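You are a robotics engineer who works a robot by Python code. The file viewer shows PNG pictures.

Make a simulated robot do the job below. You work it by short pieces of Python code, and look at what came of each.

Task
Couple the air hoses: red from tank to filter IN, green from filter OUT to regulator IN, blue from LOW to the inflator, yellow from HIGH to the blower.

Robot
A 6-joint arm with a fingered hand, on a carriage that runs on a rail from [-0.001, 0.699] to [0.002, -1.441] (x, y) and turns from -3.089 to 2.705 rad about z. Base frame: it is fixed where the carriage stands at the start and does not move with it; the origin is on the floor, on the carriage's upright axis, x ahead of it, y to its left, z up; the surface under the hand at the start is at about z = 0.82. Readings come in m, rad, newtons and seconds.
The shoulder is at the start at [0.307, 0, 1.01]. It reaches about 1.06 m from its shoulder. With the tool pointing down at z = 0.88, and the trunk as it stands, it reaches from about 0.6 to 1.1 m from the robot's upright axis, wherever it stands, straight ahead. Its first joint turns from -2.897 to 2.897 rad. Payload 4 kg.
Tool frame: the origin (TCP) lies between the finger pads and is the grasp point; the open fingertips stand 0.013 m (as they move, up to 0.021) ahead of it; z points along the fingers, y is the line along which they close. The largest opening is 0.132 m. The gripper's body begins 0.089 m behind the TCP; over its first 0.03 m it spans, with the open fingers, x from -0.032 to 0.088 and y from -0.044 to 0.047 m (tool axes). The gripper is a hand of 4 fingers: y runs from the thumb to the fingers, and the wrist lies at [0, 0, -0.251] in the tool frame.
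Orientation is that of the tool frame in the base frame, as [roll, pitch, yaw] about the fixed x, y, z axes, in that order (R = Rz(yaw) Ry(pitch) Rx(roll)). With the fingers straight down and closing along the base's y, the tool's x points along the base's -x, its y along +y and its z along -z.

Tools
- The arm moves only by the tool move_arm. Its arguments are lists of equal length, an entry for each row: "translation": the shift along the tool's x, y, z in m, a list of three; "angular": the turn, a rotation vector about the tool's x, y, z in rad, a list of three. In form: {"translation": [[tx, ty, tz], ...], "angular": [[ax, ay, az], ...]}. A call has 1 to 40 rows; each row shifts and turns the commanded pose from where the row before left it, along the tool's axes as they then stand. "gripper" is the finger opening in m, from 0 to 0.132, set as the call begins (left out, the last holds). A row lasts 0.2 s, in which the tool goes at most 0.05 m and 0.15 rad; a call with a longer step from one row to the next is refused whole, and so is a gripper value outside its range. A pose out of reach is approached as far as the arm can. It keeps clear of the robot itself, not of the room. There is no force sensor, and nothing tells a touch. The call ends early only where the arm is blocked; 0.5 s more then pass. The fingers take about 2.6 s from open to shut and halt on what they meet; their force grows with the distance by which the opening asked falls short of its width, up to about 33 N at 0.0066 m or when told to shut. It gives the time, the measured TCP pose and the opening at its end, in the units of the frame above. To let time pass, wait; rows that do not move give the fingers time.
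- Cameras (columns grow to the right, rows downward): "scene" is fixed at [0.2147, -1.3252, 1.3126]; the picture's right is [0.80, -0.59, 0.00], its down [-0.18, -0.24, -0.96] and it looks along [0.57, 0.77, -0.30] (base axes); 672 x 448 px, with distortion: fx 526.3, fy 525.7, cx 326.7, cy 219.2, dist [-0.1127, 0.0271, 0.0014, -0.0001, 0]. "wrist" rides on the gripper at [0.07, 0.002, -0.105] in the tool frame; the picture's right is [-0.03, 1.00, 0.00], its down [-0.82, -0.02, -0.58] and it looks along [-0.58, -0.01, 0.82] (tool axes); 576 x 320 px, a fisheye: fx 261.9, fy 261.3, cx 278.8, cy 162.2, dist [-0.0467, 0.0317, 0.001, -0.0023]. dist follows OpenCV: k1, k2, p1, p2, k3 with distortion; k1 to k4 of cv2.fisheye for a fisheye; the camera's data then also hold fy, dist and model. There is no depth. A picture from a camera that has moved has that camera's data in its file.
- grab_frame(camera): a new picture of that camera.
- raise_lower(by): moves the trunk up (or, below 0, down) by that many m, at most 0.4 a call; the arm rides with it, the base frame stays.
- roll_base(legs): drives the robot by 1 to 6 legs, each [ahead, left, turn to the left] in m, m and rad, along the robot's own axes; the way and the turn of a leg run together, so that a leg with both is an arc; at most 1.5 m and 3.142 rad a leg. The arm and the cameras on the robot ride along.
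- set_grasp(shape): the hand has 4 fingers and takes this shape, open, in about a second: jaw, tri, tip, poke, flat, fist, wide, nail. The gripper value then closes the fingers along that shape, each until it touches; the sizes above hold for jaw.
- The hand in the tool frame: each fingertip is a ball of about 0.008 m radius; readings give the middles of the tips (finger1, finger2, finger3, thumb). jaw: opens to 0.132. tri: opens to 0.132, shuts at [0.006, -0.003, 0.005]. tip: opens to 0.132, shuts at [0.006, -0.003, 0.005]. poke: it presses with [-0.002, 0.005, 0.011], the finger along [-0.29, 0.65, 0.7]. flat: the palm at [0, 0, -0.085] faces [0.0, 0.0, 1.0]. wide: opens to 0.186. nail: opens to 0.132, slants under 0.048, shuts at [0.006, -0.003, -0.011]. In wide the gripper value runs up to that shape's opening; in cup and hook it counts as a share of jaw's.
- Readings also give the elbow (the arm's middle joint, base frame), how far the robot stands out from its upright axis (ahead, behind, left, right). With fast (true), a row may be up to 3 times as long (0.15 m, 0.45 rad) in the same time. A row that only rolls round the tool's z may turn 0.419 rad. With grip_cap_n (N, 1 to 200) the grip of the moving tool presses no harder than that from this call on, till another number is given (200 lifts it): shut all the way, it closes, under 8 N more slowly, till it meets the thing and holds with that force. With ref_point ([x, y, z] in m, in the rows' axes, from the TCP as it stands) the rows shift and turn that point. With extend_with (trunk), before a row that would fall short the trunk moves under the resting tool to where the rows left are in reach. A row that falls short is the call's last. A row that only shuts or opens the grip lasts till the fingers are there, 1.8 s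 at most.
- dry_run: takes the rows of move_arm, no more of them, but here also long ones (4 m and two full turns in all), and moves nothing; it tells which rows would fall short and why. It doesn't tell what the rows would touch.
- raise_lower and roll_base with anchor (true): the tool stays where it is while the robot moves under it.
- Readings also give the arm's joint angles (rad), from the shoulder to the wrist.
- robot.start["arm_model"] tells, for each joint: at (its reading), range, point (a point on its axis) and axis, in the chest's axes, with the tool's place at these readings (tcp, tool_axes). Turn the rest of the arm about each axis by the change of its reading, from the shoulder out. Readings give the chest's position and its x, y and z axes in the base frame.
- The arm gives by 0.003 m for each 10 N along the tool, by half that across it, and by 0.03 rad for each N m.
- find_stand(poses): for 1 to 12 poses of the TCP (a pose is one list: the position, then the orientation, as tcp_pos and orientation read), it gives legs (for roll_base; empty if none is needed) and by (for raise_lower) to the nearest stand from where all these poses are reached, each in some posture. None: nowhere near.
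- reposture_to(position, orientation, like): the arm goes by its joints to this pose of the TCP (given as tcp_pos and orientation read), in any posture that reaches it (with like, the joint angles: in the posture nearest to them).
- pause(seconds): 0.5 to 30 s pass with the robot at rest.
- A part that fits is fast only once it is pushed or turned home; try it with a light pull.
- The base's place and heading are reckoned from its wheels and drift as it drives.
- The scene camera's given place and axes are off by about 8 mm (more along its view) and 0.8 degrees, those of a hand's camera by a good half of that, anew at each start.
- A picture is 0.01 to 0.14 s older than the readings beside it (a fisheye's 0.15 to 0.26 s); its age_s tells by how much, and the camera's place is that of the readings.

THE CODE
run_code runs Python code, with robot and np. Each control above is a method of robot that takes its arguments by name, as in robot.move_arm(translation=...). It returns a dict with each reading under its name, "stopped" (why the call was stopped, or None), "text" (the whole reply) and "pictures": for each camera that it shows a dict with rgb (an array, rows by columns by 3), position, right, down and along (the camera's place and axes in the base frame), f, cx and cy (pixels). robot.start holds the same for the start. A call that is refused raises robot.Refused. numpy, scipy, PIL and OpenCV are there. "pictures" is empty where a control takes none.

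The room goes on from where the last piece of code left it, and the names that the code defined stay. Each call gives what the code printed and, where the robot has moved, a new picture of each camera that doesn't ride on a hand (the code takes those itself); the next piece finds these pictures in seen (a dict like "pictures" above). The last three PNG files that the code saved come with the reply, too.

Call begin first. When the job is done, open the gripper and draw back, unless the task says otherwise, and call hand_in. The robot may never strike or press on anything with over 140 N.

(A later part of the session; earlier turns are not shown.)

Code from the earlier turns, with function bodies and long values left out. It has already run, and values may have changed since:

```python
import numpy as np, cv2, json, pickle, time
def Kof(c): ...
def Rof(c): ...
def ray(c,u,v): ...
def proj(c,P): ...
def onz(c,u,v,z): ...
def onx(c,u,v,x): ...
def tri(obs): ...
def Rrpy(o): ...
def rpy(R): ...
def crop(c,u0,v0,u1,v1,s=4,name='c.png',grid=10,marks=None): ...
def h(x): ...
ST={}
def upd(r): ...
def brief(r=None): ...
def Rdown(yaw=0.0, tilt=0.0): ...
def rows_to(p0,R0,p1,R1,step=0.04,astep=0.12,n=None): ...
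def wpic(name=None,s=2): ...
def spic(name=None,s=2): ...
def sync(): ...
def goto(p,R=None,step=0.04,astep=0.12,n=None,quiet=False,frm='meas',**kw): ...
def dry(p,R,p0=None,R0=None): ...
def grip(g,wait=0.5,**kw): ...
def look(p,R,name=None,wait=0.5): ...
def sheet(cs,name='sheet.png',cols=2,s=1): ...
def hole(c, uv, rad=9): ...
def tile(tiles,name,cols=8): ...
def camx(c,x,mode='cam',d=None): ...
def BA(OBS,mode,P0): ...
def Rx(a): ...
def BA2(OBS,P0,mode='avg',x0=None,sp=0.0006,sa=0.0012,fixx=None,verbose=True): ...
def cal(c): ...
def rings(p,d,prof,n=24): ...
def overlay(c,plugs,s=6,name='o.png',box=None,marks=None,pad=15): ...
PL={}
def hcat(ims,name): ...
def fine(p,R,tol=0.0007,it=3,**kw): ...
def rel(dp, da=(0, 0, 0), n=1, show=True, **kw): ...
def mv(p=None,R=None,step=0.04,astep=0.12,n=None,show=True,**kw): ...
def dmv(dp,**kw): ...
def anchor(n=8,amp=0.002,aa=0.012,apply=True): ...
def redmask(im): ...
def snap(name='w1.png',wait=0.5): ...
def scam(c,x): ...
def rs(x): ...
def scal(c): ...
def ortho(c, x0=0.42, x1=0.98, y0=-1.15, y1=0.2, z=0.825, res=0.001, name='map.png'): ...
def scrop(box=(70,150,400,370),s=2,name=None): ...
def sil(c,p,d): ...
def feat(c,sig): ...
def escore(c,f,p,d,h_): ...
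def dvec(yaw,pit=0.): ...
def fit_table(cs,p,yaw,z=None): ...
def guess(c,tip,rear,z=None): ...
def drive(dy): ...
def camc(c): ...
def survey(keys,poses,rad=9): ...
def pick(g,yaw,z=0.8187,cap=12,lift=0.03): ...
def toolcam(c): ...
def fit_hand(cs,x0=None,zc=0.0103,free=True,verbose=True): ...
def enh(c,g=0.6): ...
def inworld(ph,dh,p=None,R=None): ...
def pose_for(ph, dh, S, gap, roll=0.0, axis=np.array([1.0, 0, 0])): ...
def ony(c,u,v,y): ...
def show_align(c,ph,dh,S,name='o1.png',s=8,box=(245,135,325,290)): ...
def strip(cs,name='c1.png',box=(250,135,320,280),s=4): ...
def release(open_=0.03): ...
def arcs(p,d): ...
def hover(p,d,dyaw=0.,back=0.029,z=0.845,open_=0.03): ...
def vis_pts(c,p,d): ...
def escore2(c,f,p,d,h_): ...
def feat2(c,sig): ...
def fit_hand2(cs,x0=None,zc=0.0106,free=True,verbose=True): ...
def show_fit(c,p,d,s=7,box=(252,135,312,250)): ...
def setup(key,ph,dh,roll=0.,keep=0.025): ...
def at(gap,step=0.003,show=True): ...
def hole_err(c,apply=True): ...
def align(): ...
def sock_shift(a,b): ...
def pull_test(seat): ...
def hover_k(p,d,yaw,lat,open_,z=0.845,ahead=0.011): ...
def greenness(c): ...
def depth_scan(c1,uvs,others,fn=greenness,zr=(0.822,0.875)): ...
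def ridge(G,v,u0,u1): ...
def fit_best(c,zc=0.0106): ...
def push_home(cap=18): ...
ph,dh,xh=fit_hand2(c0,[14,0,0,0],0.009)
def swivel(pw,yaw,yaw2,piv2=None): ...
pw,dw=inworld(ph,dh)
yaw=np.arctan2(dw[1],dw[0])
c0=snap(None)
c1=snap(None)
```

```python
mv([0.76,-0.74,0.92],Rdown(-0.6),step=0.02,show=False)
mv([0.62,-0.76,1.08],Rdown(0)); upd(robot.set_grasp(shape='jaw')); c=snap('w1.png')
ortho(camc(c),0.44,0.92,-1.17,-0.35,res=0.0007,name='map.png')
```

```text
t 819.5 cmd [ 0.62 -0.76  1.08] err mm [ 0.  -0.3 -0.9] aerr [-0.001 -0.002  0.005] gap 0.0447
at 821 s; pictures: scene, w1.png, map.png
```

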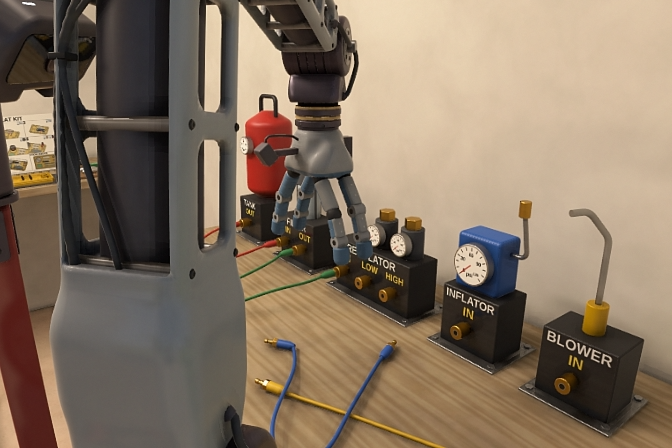

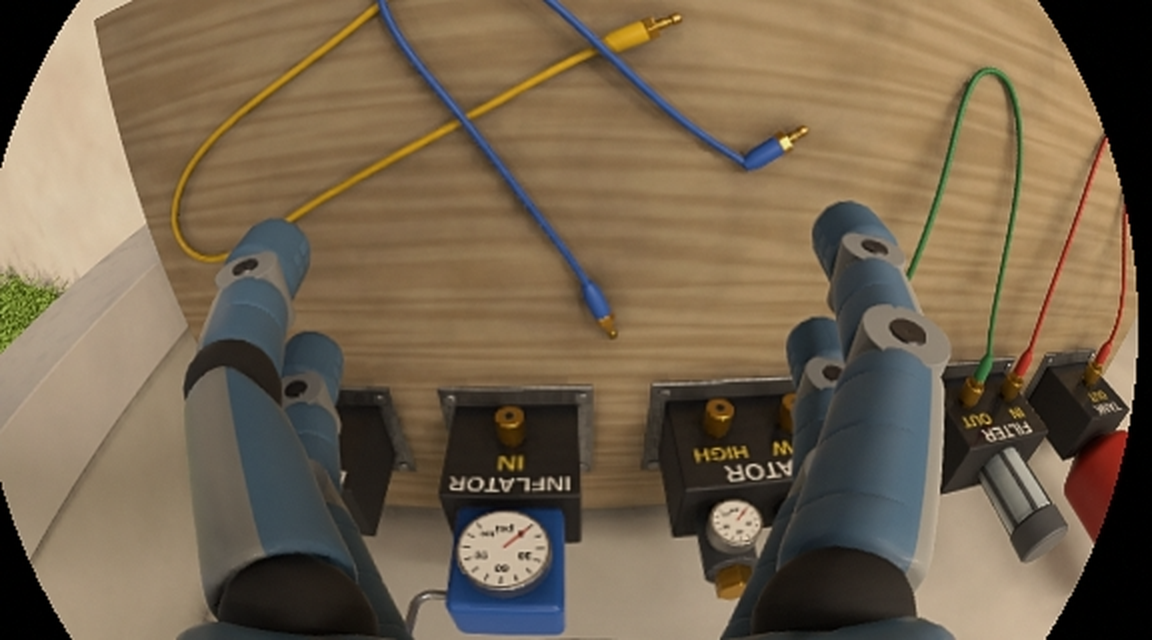

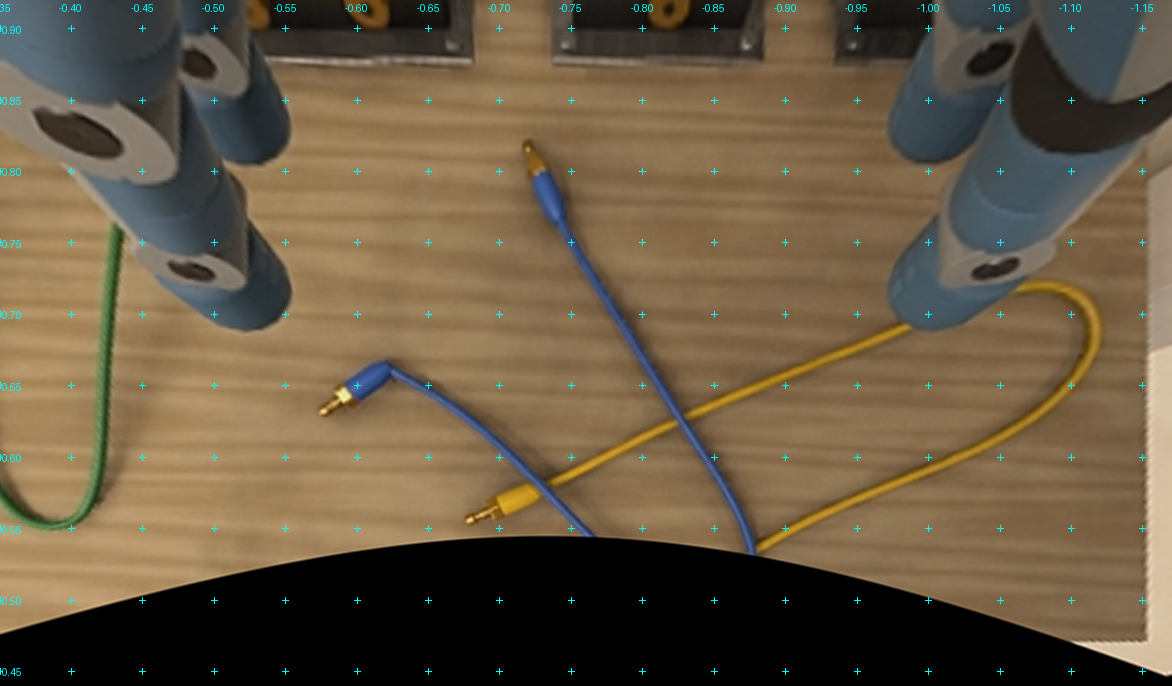

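```python
mv([0.55,-0.74,1.05],Rdown(0,-0.45)); c=snap('w1.png')
ortho(camc(c),0.40,0.85,-1.17,-0.35,res=0.0007,name='map.png')
```

```text
t 822.0 cmd [ 0.55 -0.74  1.05] err mm [-1.  -1.9 -0.2] aerr [-0.002 -0.004  0.001] gap 0.1308
at 823 s; pictures: scene, w1.png, map.png
```

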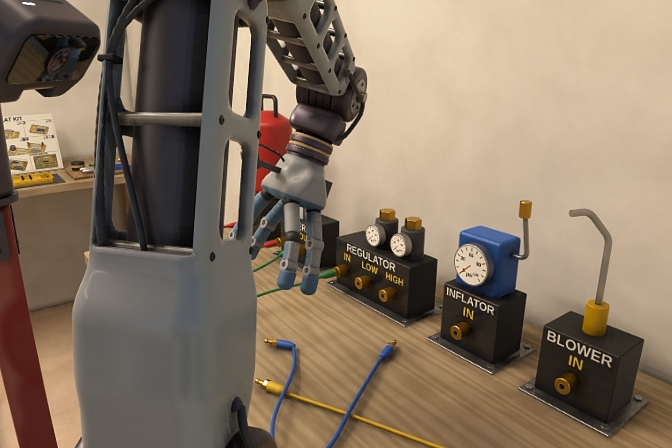

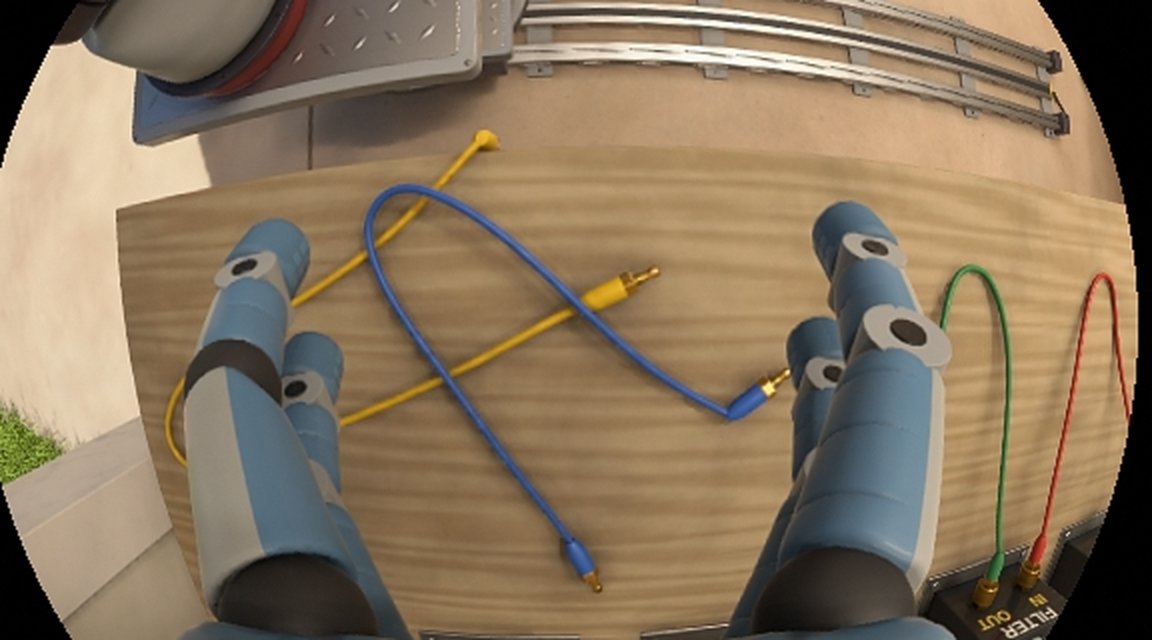

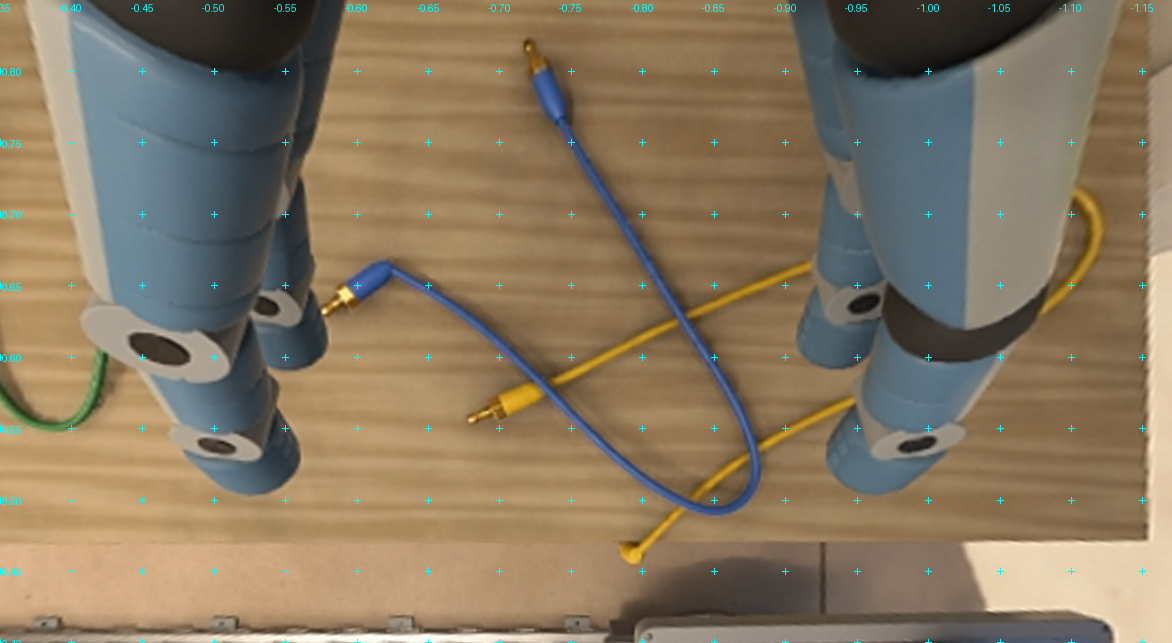

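```python
mv([0.66,-0.80,1.05],Rdown(0),show=False); mv([0.68,-1.02,1.05],Rdown(0),show=False)
drive(0.42)
mv([0.66,-0.80,1.02],Rdown(-0.3),show=False); mv([0.575,-0.93,0.95],Rdown(-1.13)); upd(robot.set_grasp(shape='nail')); grip(0.03,wait=1.0)
c=snap('w1.png'); ortho(camc(c),0.42,0.75,-1.12,-0.70,z=0.824,res=0.0004,name='map.png')
```

```text
t 828.1 p [0.6788, -0.6033, 1.0483] o [3.14, -0.001, 3.141] gap 0.1308 stopped None q [0.016, -0.051, 0.0, 2.098, 0.002, 1.094, -1.571]
[-0.0007, -0.6086, 0.016]
anchor mean mm [ 0.5  -1.4  -0.53] rad [-0.     -0.003   0.0021] sd [0.77 0.74 0.68] [0.0006 0.0006 0.0013]
t 835.2 cmd [ 0.575 -0.93   0.95 ] err mm [-2.6  0.4 -0.6] aerr [ 0.003 -0.     0.   ] gap 0.1308 
gap 0.0318 [[0.0188, 0.0231, -0.009], [-0.0183, 0.0225, -0.0113], [-0.0177, -0.0223, -0.0113], [0.019, -0.0233, -0.0111]]
at 840 s; pictures: scene, w1.png, map.png
```

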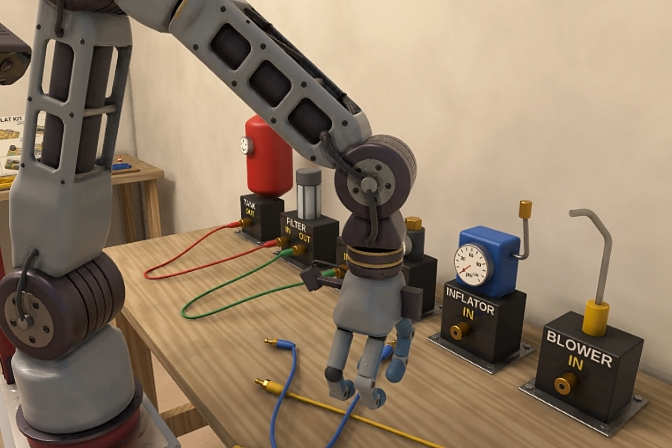

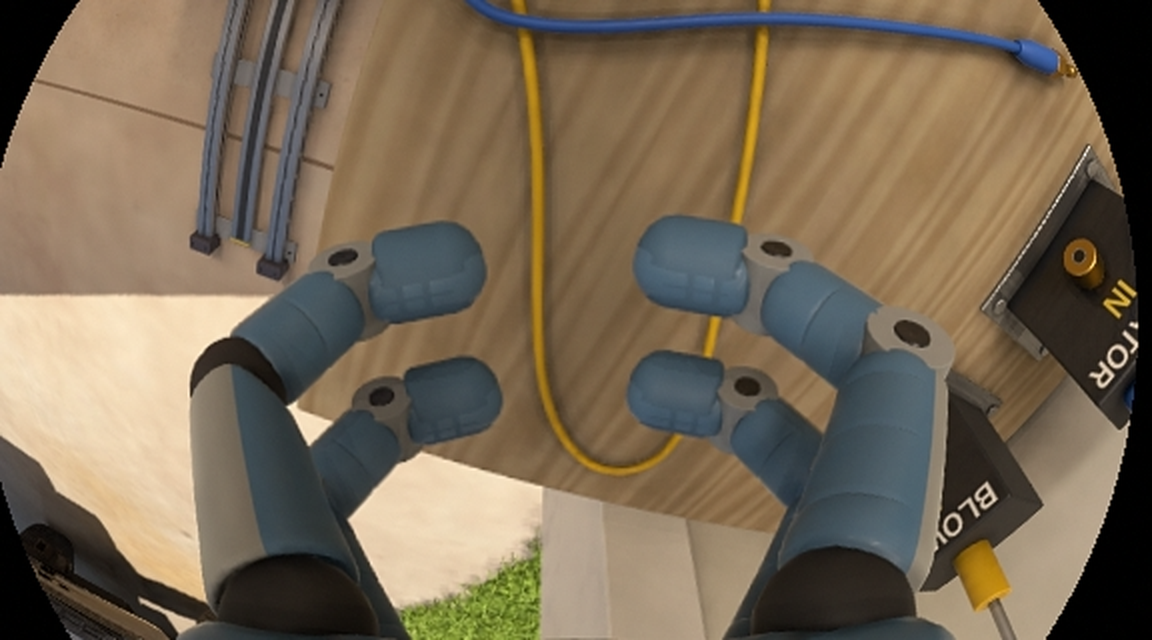

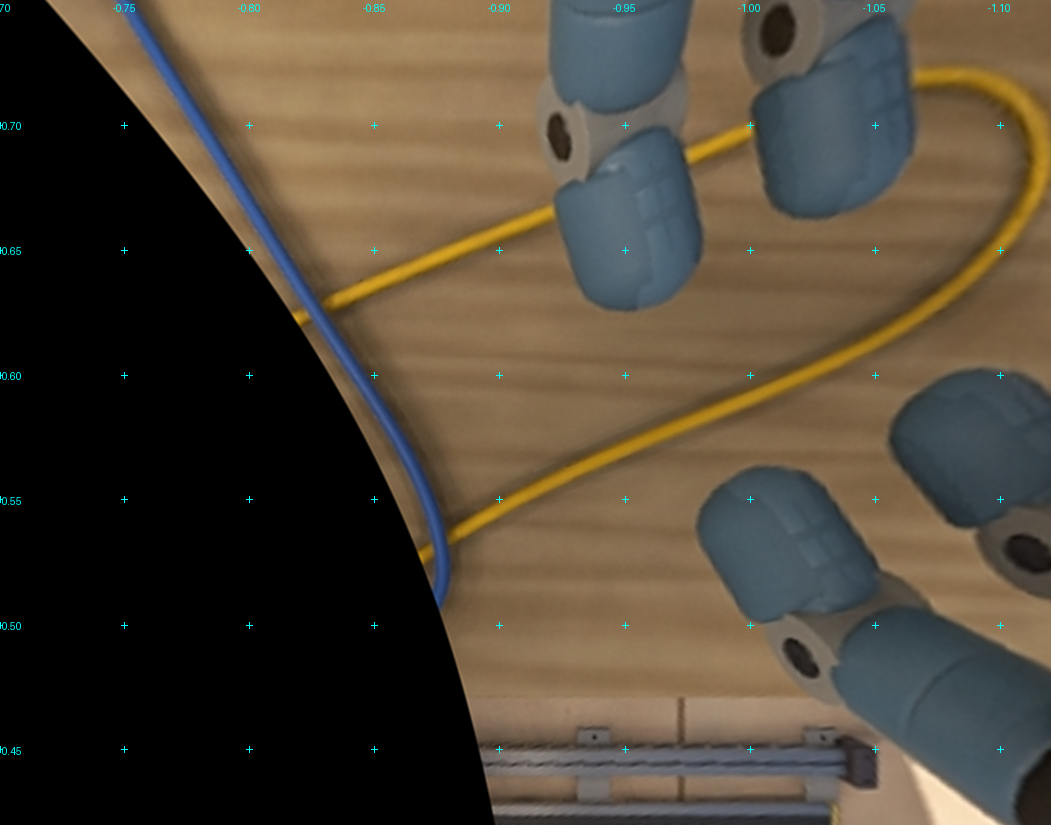

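```python
mv([0.562,-0.93,0.84],Rdown(-1.13),step=0.015,show=False); mv([0.562,-0.93,0.826],step=0.007,show=False); mv([0.562,-0.93,0.8187]); c0=snap(None)
grip(0.0,wait=1.0,grip_cap_n=10); dmv([0,0,0.015],step=0.005); c1=snap(None)
mv([0.60,-0.955,0.85],Rdown(-1.2),step=0.004,astep=0.02); c2=snap(None)
mv([0.63,-0.975,0.85],Rdown(-1.3),step=0.004,astep=0.02); c3=snap(None)
sheet([c0,c1,c2,c3])
```

```text
t 843.4 cmd [ 0.562  -0.93    0.8187] err mm [-1.2  1.4 -0.7] aerr [0.002 0.003 0.001] gap 0.0318 
gap 0.0 [[0.0186, 0.0066, -0.0103], [-0.0178, 0.0082, -0.0094], [-0.0179, -0.0087, -0.0088], [0.0191, -0.0092, -0.0102]]
t 847.9 cmd [ 0.562  -0.93    0.8337] err mm [-0.7  1.5  0.3] aerr [-0.001  0.001  0.002] gap 0.0 
t 851.4 cmd [ 0.6   -0.955  0.85 ] err mm [-0.5  0.   1.3] aerr [-0.002  0.002  0.003] gap 0.0 
t 854.4 cmd [ 0.63  -0.975  0.85 ] err mm [-1.   0.8  0.5] aerr [-0.     0.004  0.002] gap 0.0
at 855 s; pictures: scene, sheet.png
```

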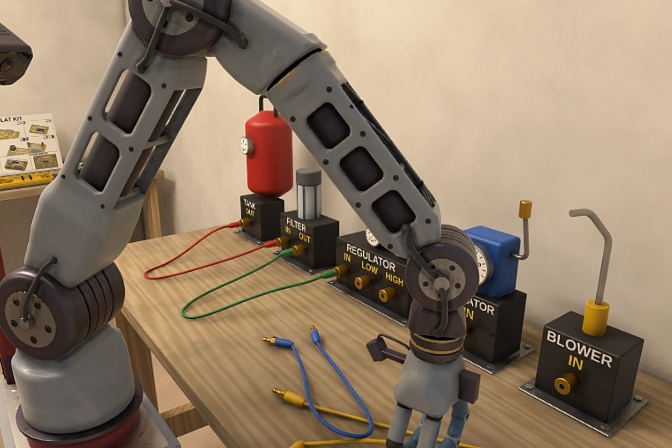

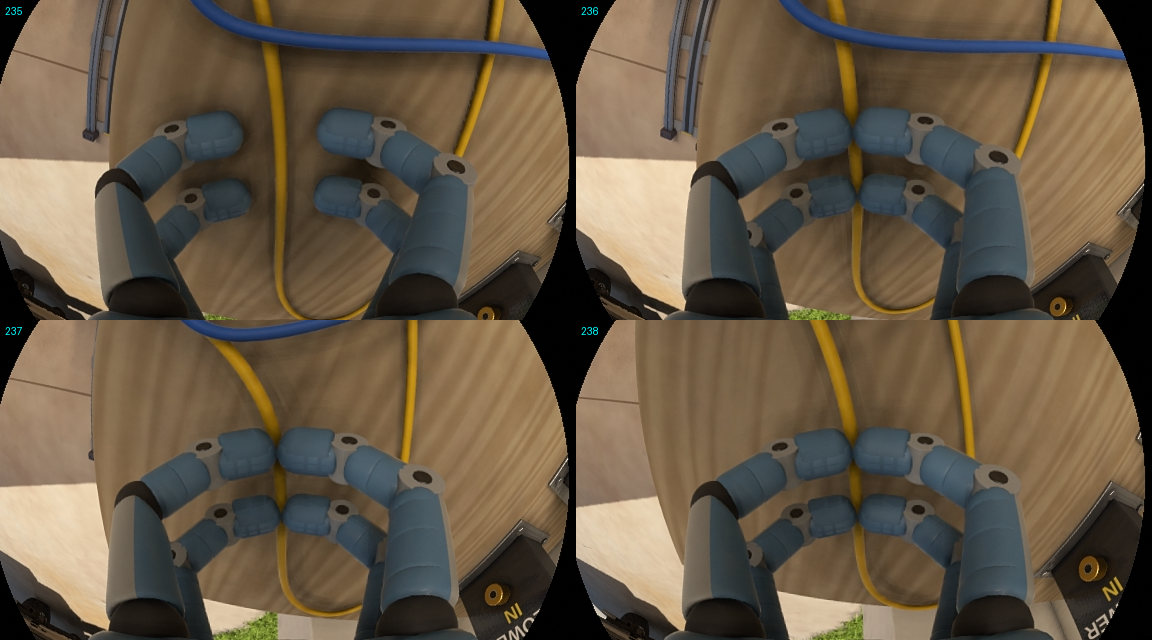

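```python
mv([0.69,-0.985,0.845],Rdown(-1.2),step=0.005,astep=0.02); c=snap('w1.png')
sc=spic(); ortho(scal(sc),0.44,0.92,-1.1,-0.35,res=0.0007,name='map.png')
```

```text
t 858.4 cmd [ 0.69  -0.985  0.845] err mm [-0.6  0.5 -0.1] aerr [ 0.002  0.004 -0.005] gap 0.0
at 859 s; pictures: scene, w1.png, map.png
```

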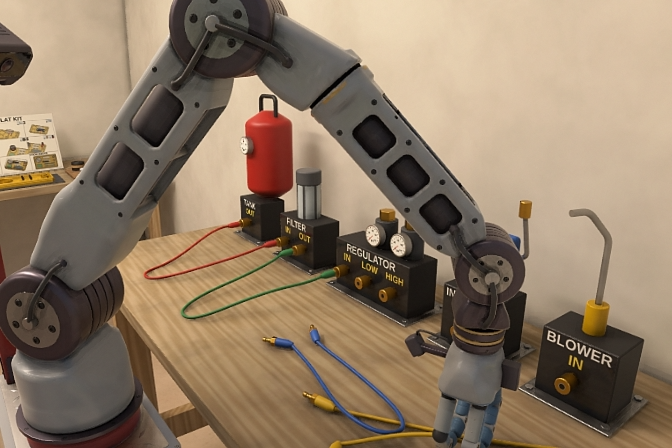

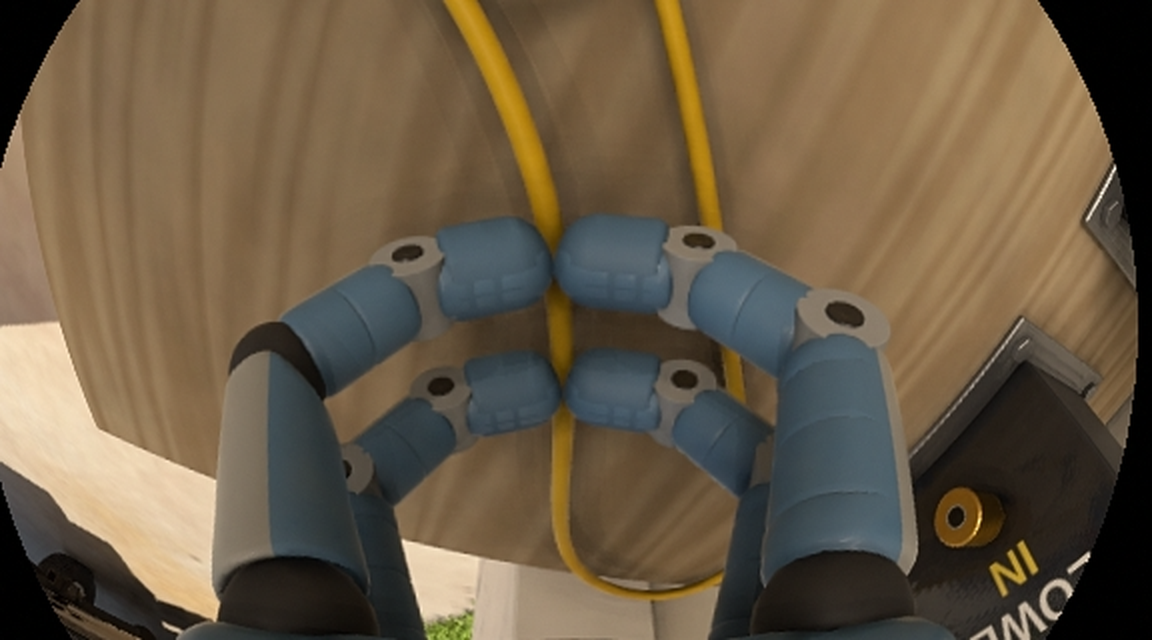

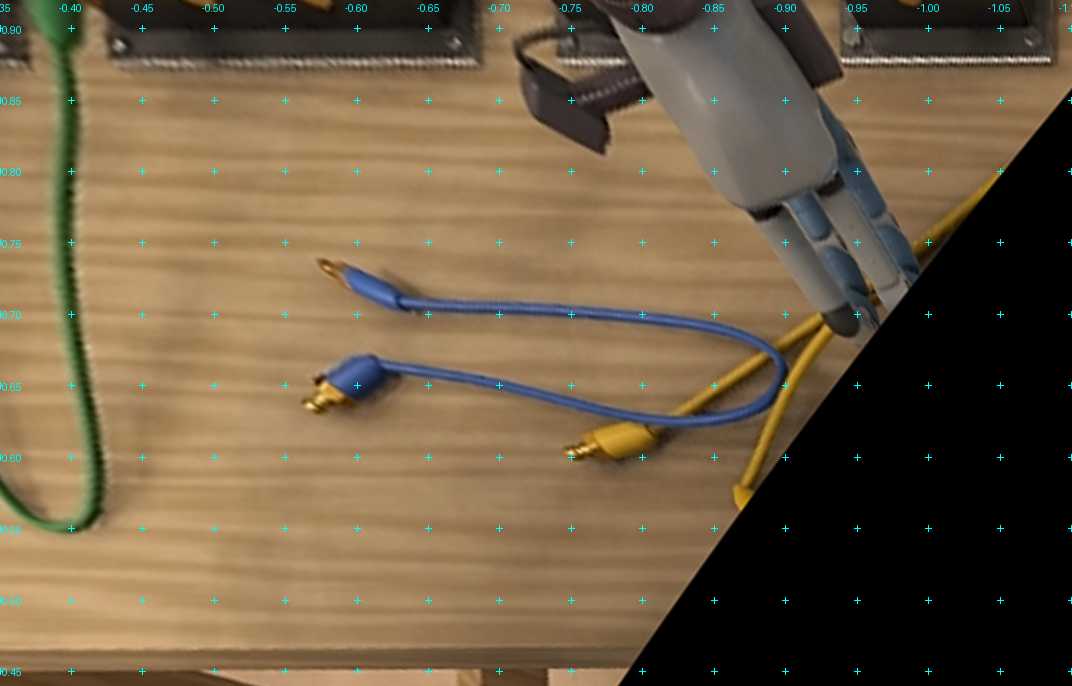

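```python
mv([0.715,-1.005,0.835],Rdown(-1.15),step=0.005,astep=0.02,show=False); mv([0.715,-1.005,0.821],step=0.005,show=False)
grip(0.034,wait=1.0); c0=snap(None); dmv([0,0,0.03],step=0.006,show=False); c1=snap(None); sheet([c0,c1])
mv([0.70,-0.95,0.95],Rdown(-0.9),show=False)
mv([0.62,-0.88,1.08],Rdown(0,-0.25)); upd(robot.set_grasp(shape='jaw')); c=snap('w1.png')
```

```text
gap 0.0343 [[0.0177, 0.0248, -0.0109], [-0.0177, 0.025, -0.0116], [-0.0178, -0.0249, -0.0115], [0.0185, -0.0254, -0.0109]]
t 869.7 cmd [ 0.62 -0.88  1.08] err mm [-1.3 -0.2  1.7] aerr [ 0.001 -0.002 -0.003] gap 0.0343
at 871 s; pictures: scene, sheet.png, w1.png
```

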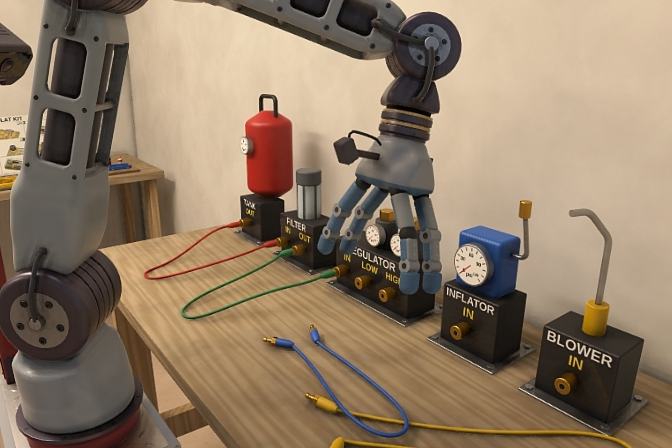

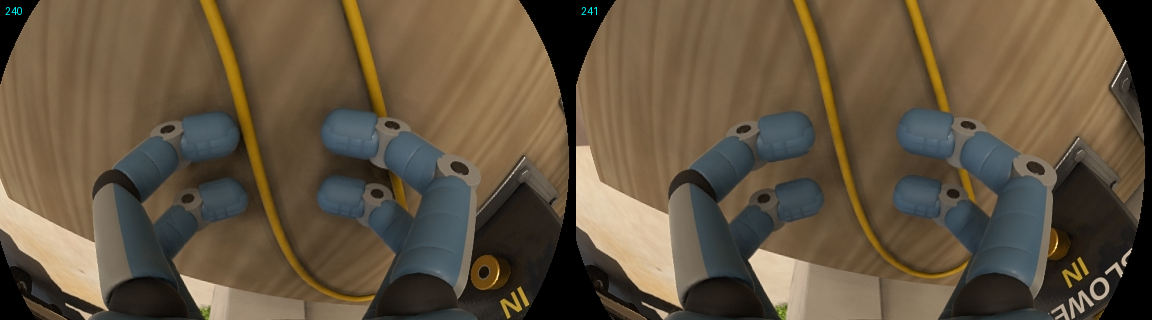

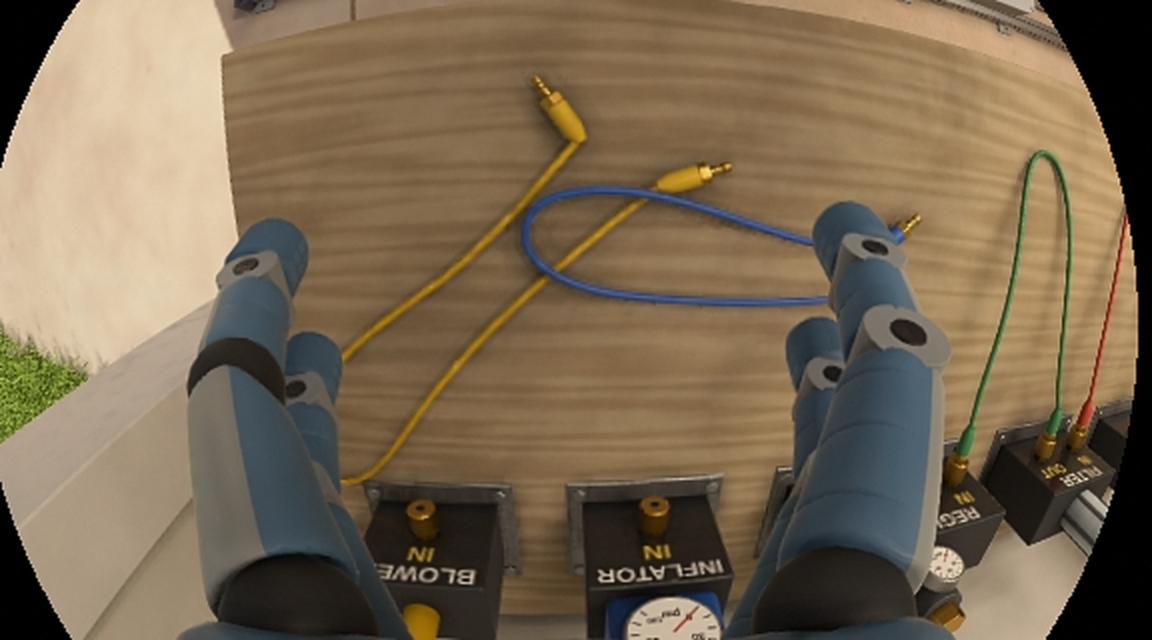

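```python
mv([0.68,-0.7,1.05],Rdown(0),show=False); mv([0.68,-0.35,1.05],Rdown(0),show=False)
drive(-0.27)
mv([0.69,-0.60,0.95],Rdown(0)); c=snap('w1.png')
```

```text
t 876.7 p [0.6836, -0.6113, 1.0489] o [3.138, -0.006, -3.141] gap 0.1322 stopped None q [-0.581, 0.136, 0.0, 1.876, 0.007, 1.131, -0.977]
[-0.0012, -0.8722, 0.015]
anchor mean mm [-1.3  -0.53 -0.05] rad [ 0.     -0.      0.0031] sd [0.86 0.6  0.54] [0.0008 0.001  0.0015]
t 881.5 cmd [ 0.69 -0.6   0.95] err mm [ 2.6 -0.2  0.5] aerr [-0.004 -0.001  0.002] gap 0.1322
at 882 s; pictures: scene, w1.png
```

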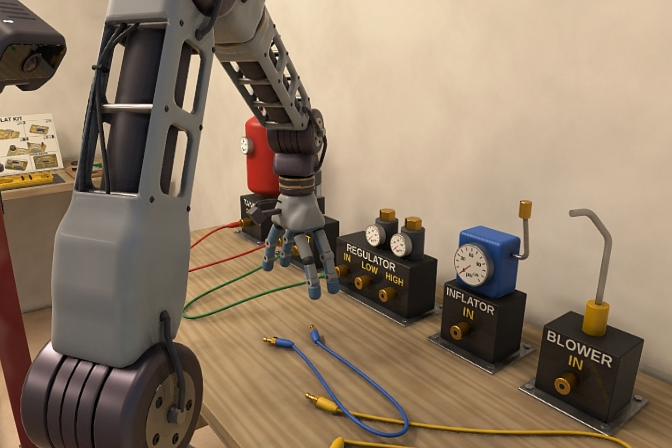

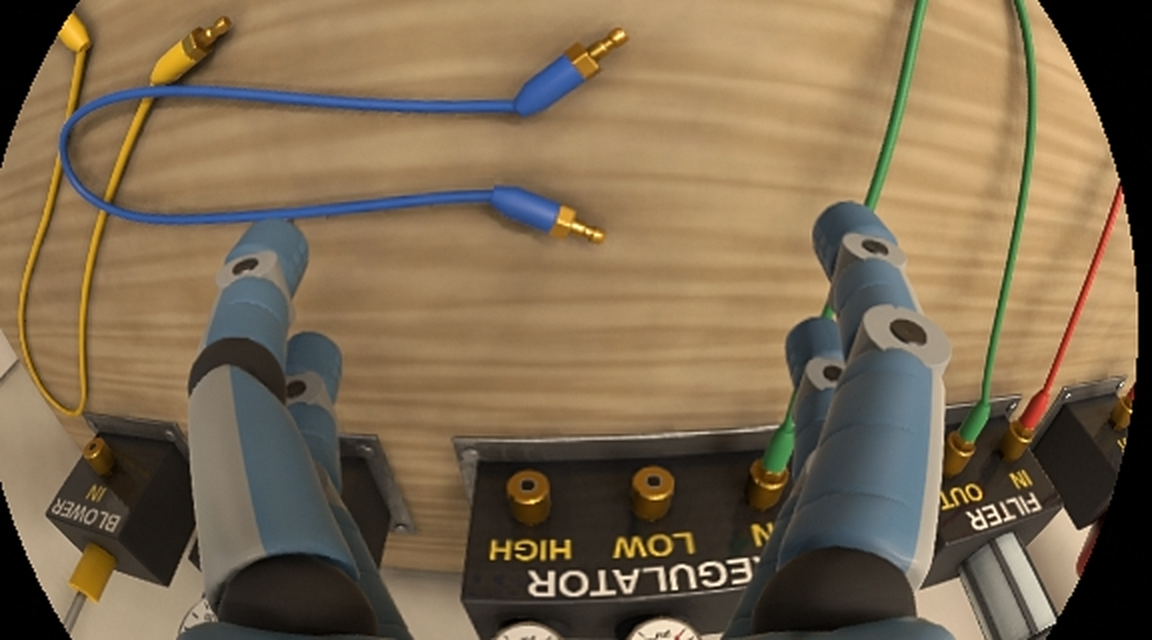

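```python
cc=camc(c)
PL['blueA']=fit_table(cc,*guess(cc,(311,16.5),(259,53)))
PL['blueB']=fit_table(cc,*guess(cc,(301,118),(247,97)))
for uv in [(230,52.5),(200,52),(220,99),(190,102)]: print(onz(cc,*uv,0.825))
p,d=PL['blueB']; piv=p-0.04*d; yaw=1.25; g=piv+0.008*dvec(yaw)+0.002*dvec(yaw-np.pi/2)
mv([g[0],g[1],0.89],Rdown(yaw),gripper=0.026); upd(robot.pause(seconds=1.5))
mv([g[0],g[1],0.855],step=0.012); c0=snap(None)
mv([g[0],g[1],0.8375],step=0.006); c1=snap(None)
mv([g[0]+0.045,g[1]-0.015,0.8375],Rdown(1.1),step=0.005,astep=0.03); c2=snap(None)
dmv([-0.005,0,0]); dmv([0,0,0.05],step=0.01); c3=snap(None); sheet([c0,c1,c2,c3])
```

```text
plug hexfront [ 0.6419 -0.5859  0.8288] yaw 2.204 score 0.662
plug hexfront [ 0.7228 -0.5962  0.8288] yaw 1.121 score 0.628
[ 0.6623 -0.6434  0.825 ]
[ 0.6588 -0.6713  0.825 ]
[ 0.7077 -0.658   0.825 ]
[ 0.7083 -0.6894  0.825 ]
t 884.6 cmd [ 0.7098 -0.6253  0.89  ] err mm [0.3 0.4 0.2] aerr [ 0.001  0.002 -0.005] gap 0.0271 
t 887.0 cmd [ 0.7098 -0.6253  0.855 ] err mm [0.4 2.7 0.4] aerr [ 0.002  0.002 -0.007] gap 0.0264 
t 888.5 cmd [ 0.7098 -0.6253  0.8375] err mm [ 0.4 -0.2 -1.2] aerr [ 0.002  0.002 -0.007] gap 0.0264 
t 891.3 cmd [ 0.7548 -0.6403  0.8375] err mm [-0.4  0.8  0.5] aerr [-0.001 -0.002 -0.001] gap 0.0264 
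t 892.5 cmd [ 0.7498 -0.6403  0.8375] err mm [-0.3  0.2 -1. ] aerr [-0.    -0.001  0.001] gap 0.0264 
t 893.9 cmd [ 0.7498 -0.6403  0.8875] err mm [ 0.1 -0.6  0.8] aerr [-0.    -0.001  0.001] gap 0.0264
at 894 s; pictures: scene, sheet.png
```

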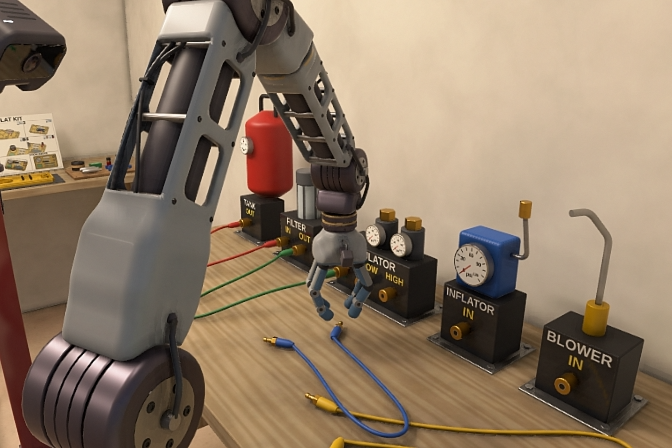

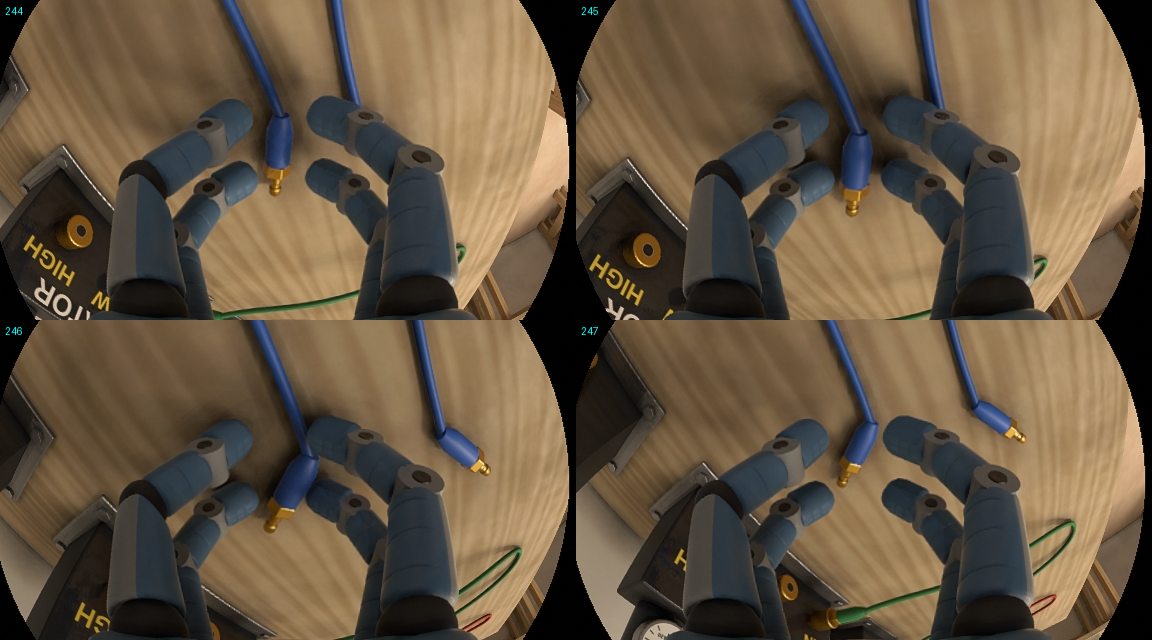

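```python
import inspect
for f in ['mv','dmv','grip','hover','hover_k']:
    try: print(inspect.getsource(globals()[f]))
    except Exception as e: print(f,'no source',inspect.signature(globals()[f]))
mv([0.70,-0.66,1.02],Rdown(1.1),step=0.03)
c=snap('w1.png'); sc=spic()
ortho(camc(c),0.45,0.95,-1.1,-0.4,res=0.0007,name='map.png')
scrop((200,150,672,448))
```

```text
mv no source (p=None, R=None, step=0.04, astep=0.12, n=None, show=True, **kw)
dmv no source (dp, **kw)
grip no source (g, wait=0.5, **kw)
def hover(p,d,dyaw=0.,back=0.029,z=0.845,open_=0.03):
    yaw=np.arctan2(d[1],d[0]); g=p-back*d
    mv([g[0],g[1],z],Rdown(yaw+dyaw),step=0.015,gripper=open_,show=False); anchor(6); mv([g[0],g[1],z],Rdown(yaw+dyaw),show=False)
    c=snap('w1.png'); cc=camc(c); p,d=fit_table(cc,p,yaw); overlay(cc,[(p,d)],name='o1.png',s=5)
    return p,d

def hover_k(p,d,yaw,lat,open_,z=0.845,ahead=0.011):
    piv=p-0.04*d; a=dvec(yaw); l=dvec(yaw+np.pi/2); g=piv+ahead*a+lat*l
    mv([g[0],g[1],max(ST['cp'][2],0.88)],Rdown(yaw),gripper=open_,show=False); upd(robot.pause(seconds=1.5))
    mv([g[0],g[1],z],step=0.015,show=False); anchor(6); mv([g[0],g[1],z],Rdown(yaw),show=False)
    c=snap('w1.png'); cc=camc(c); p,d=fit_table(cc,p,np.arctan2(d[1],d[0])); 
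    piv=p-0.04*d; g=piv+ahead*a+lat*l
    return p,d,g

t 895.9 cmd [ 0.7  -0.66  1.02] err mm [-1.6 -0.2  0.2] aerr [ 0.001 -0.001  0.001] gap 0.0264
at 896 s; pictures: scene, w1.png, map.png
```

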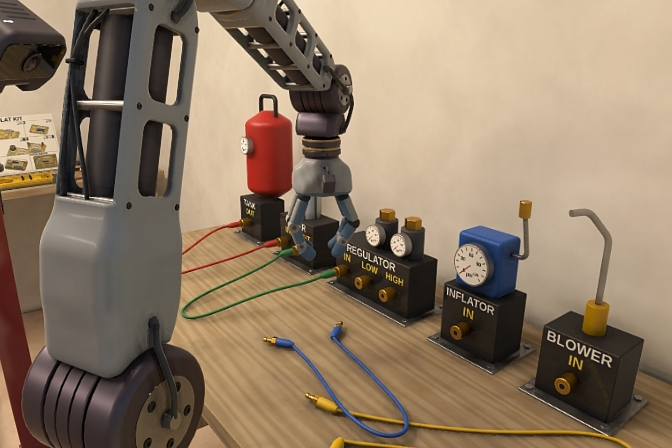

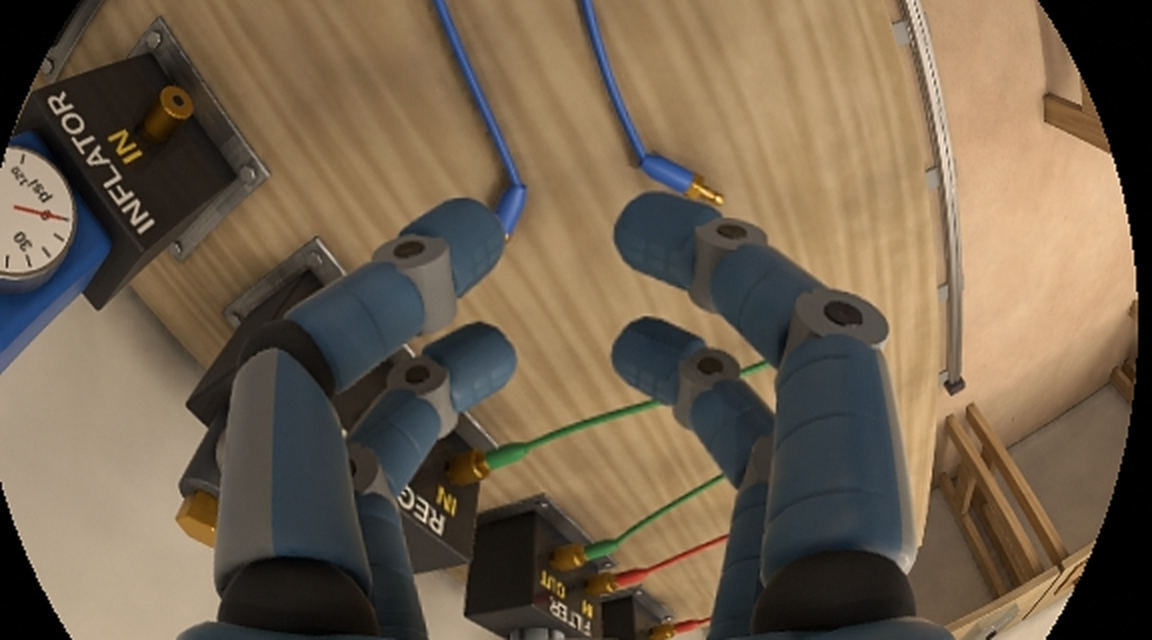

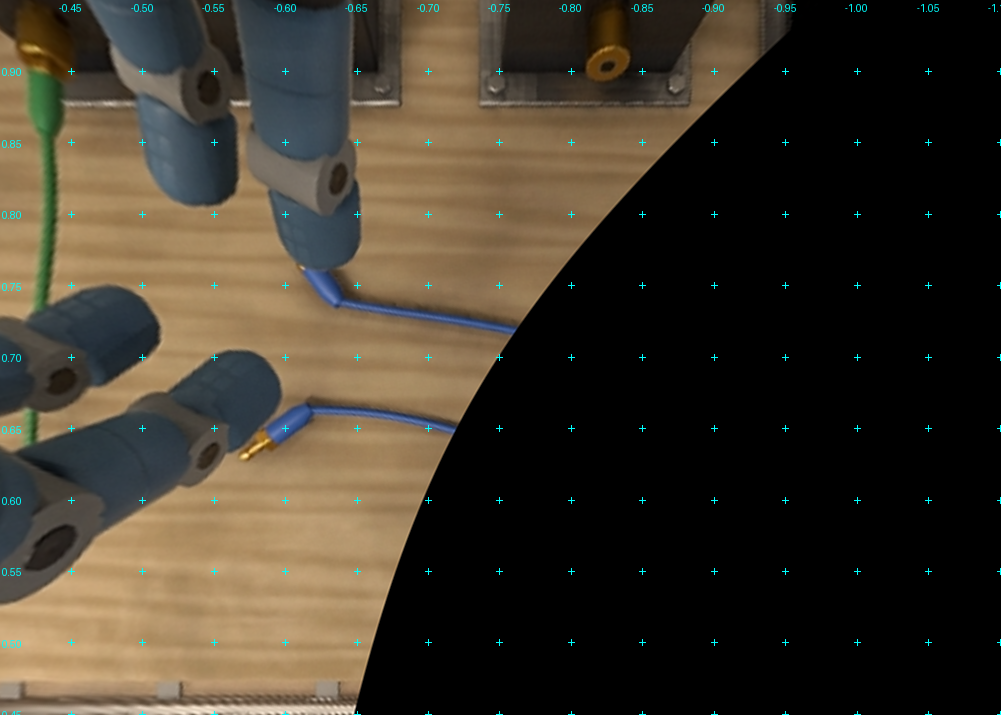

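```python
upd(robot.set_grasp(shape='nail')); grip(0.036,wait=1.5)
p,d=PL['blueA']
mv([0.66,-0.61,0.93],Rdown(1.8),step=0.03,astep=0.12)
p,d,g=hover_k(p,d,1.8,0.005,0.034,ahead=0.0105)
print(p,d,g, ST['r']['joint angles'] if 'joint angles' in ST['r'] else list(ST['r'].keys()))
c=snap('w1.png'); overlay(camc(c),[(p,d)],name='o1.png',s=5)
```

```text
gap 0.036 [[0.0185, 0.0259, -0.0097], [-0.0185, 0.0258, -0.0104], [-0.0177, -0.0255, -0.0113], [0.0184, -0.0258, -0.011]]
t 903.4 cmd [ 0.66 -0.61  0.93] err mm [-1.2  1.2  0.9] aerr [ 0.    -0.002 -0.001] gap 0.036 
anchor mean mm [ 0.36 -0.36 -0.07] rad [ 0.0008 -0.0021 -0.0024] sd [0.55 0.48 0.56] [0.0007 0.0012 0.0021]
plug hexfront [ 0.6397 -0.5859  0.8288] yaw 2.196 score 0.66
[ 0.6397 -0.5859  0.8288] [-0.5856  0.8106  0.    ] [ 0.6558 -0.6092  0.8288] [-0.623, 0.384, 0.0, 2.176, -0.002, 0.579, -2.726]
at 911 s; pictures: scene, w1.png, o1.png
```

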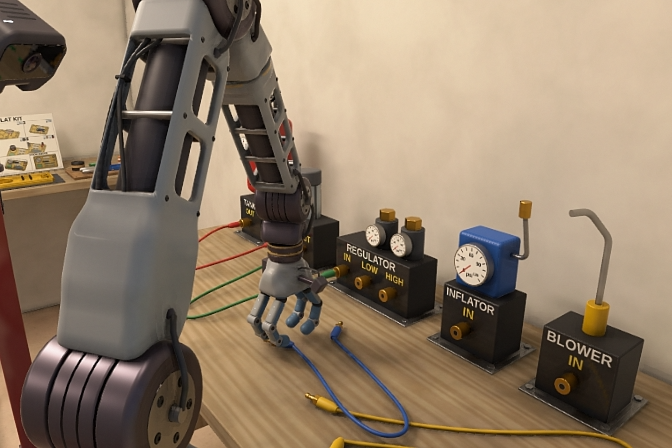

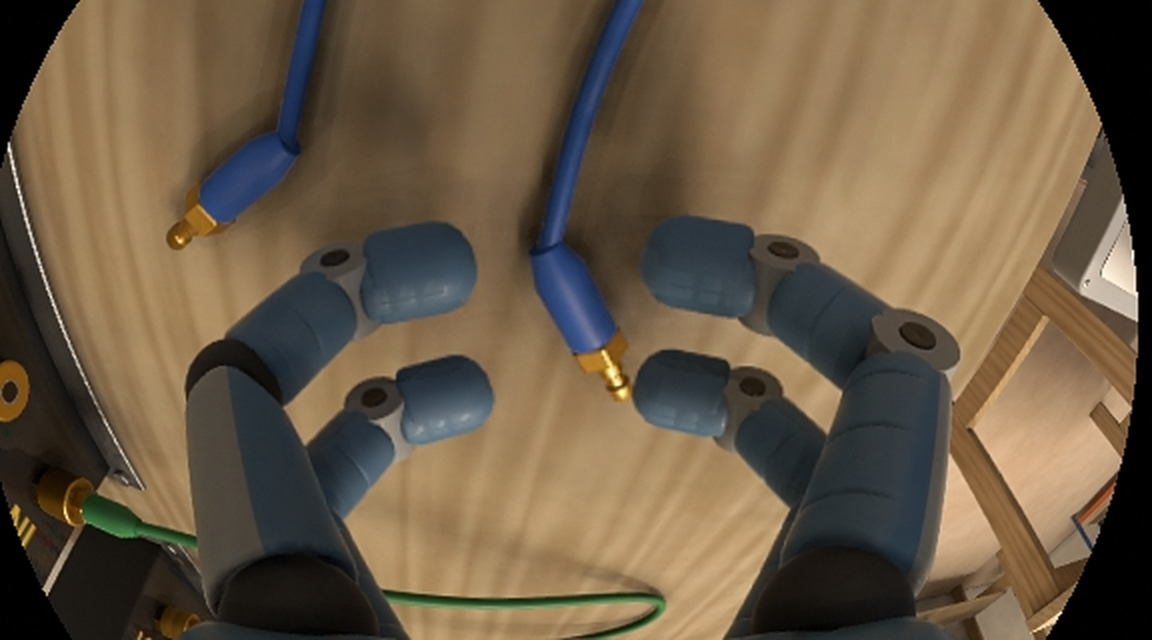

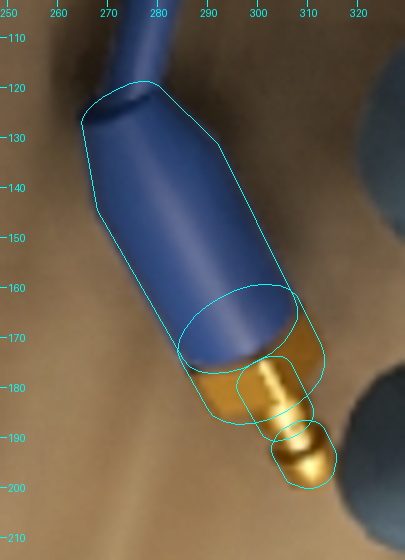

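```python
yaw=1.87; piv=p-0.04*d; g=piv+0.0105*dvec(yaw)+0.006*dvec(yaw+np.pi/2)
mv([g[0],g[1],0.845],Rdown(yaw),gripper=0.038); upd(robot.pause(seconds=0.5))
c0,c1,c2=pick(g,yaw,z=0.8185)
ph,dh,xh=fit_best(c2)
```

```text
t 912.0 cmd [ 0.6542 -0.61    0.845 ] err mm [-0.4 -0.2 -1.2] aerr [ 0.001 -0.003 -0.004] gap 0.0365 
t 913.8 cmd [ 0.6542 -0.61    0.8185] err mm [ 1.2  1.2 -0.7] aerr [ 0.    -0.002 -0.004] gap 0.037 
gap 0.0064 [[0.0186, 0.0071, -0.0098], [-0.0181, 0.0141, -0.0115], [-0.0179, -0.0132, -0.0108], [0.0194, -0.0112, -0.0095]]
gap 0.0051 [[0.0179, 0.006, -0.0095], [-0.0182, 0.0132, -0.0116], [-0.0184, -0.0127, -0.011], [0.0185, -0.0105, -0.0098]]
t 920.7 cmd [ 0.6542 -0.61    0.8485] err mm [ 1.   0.5 -0.3] aerr [ 0.001 -0.003 -0.004] gap 0.0051 
in hand: hexfront mm [29.2  1.6 11.5] tip [47.1  3.4 12.8] yaw 0.103 pitch 0.073 score 0.729
at 921 s; pictures: scene, w1.png, c1.png, o1.png
```

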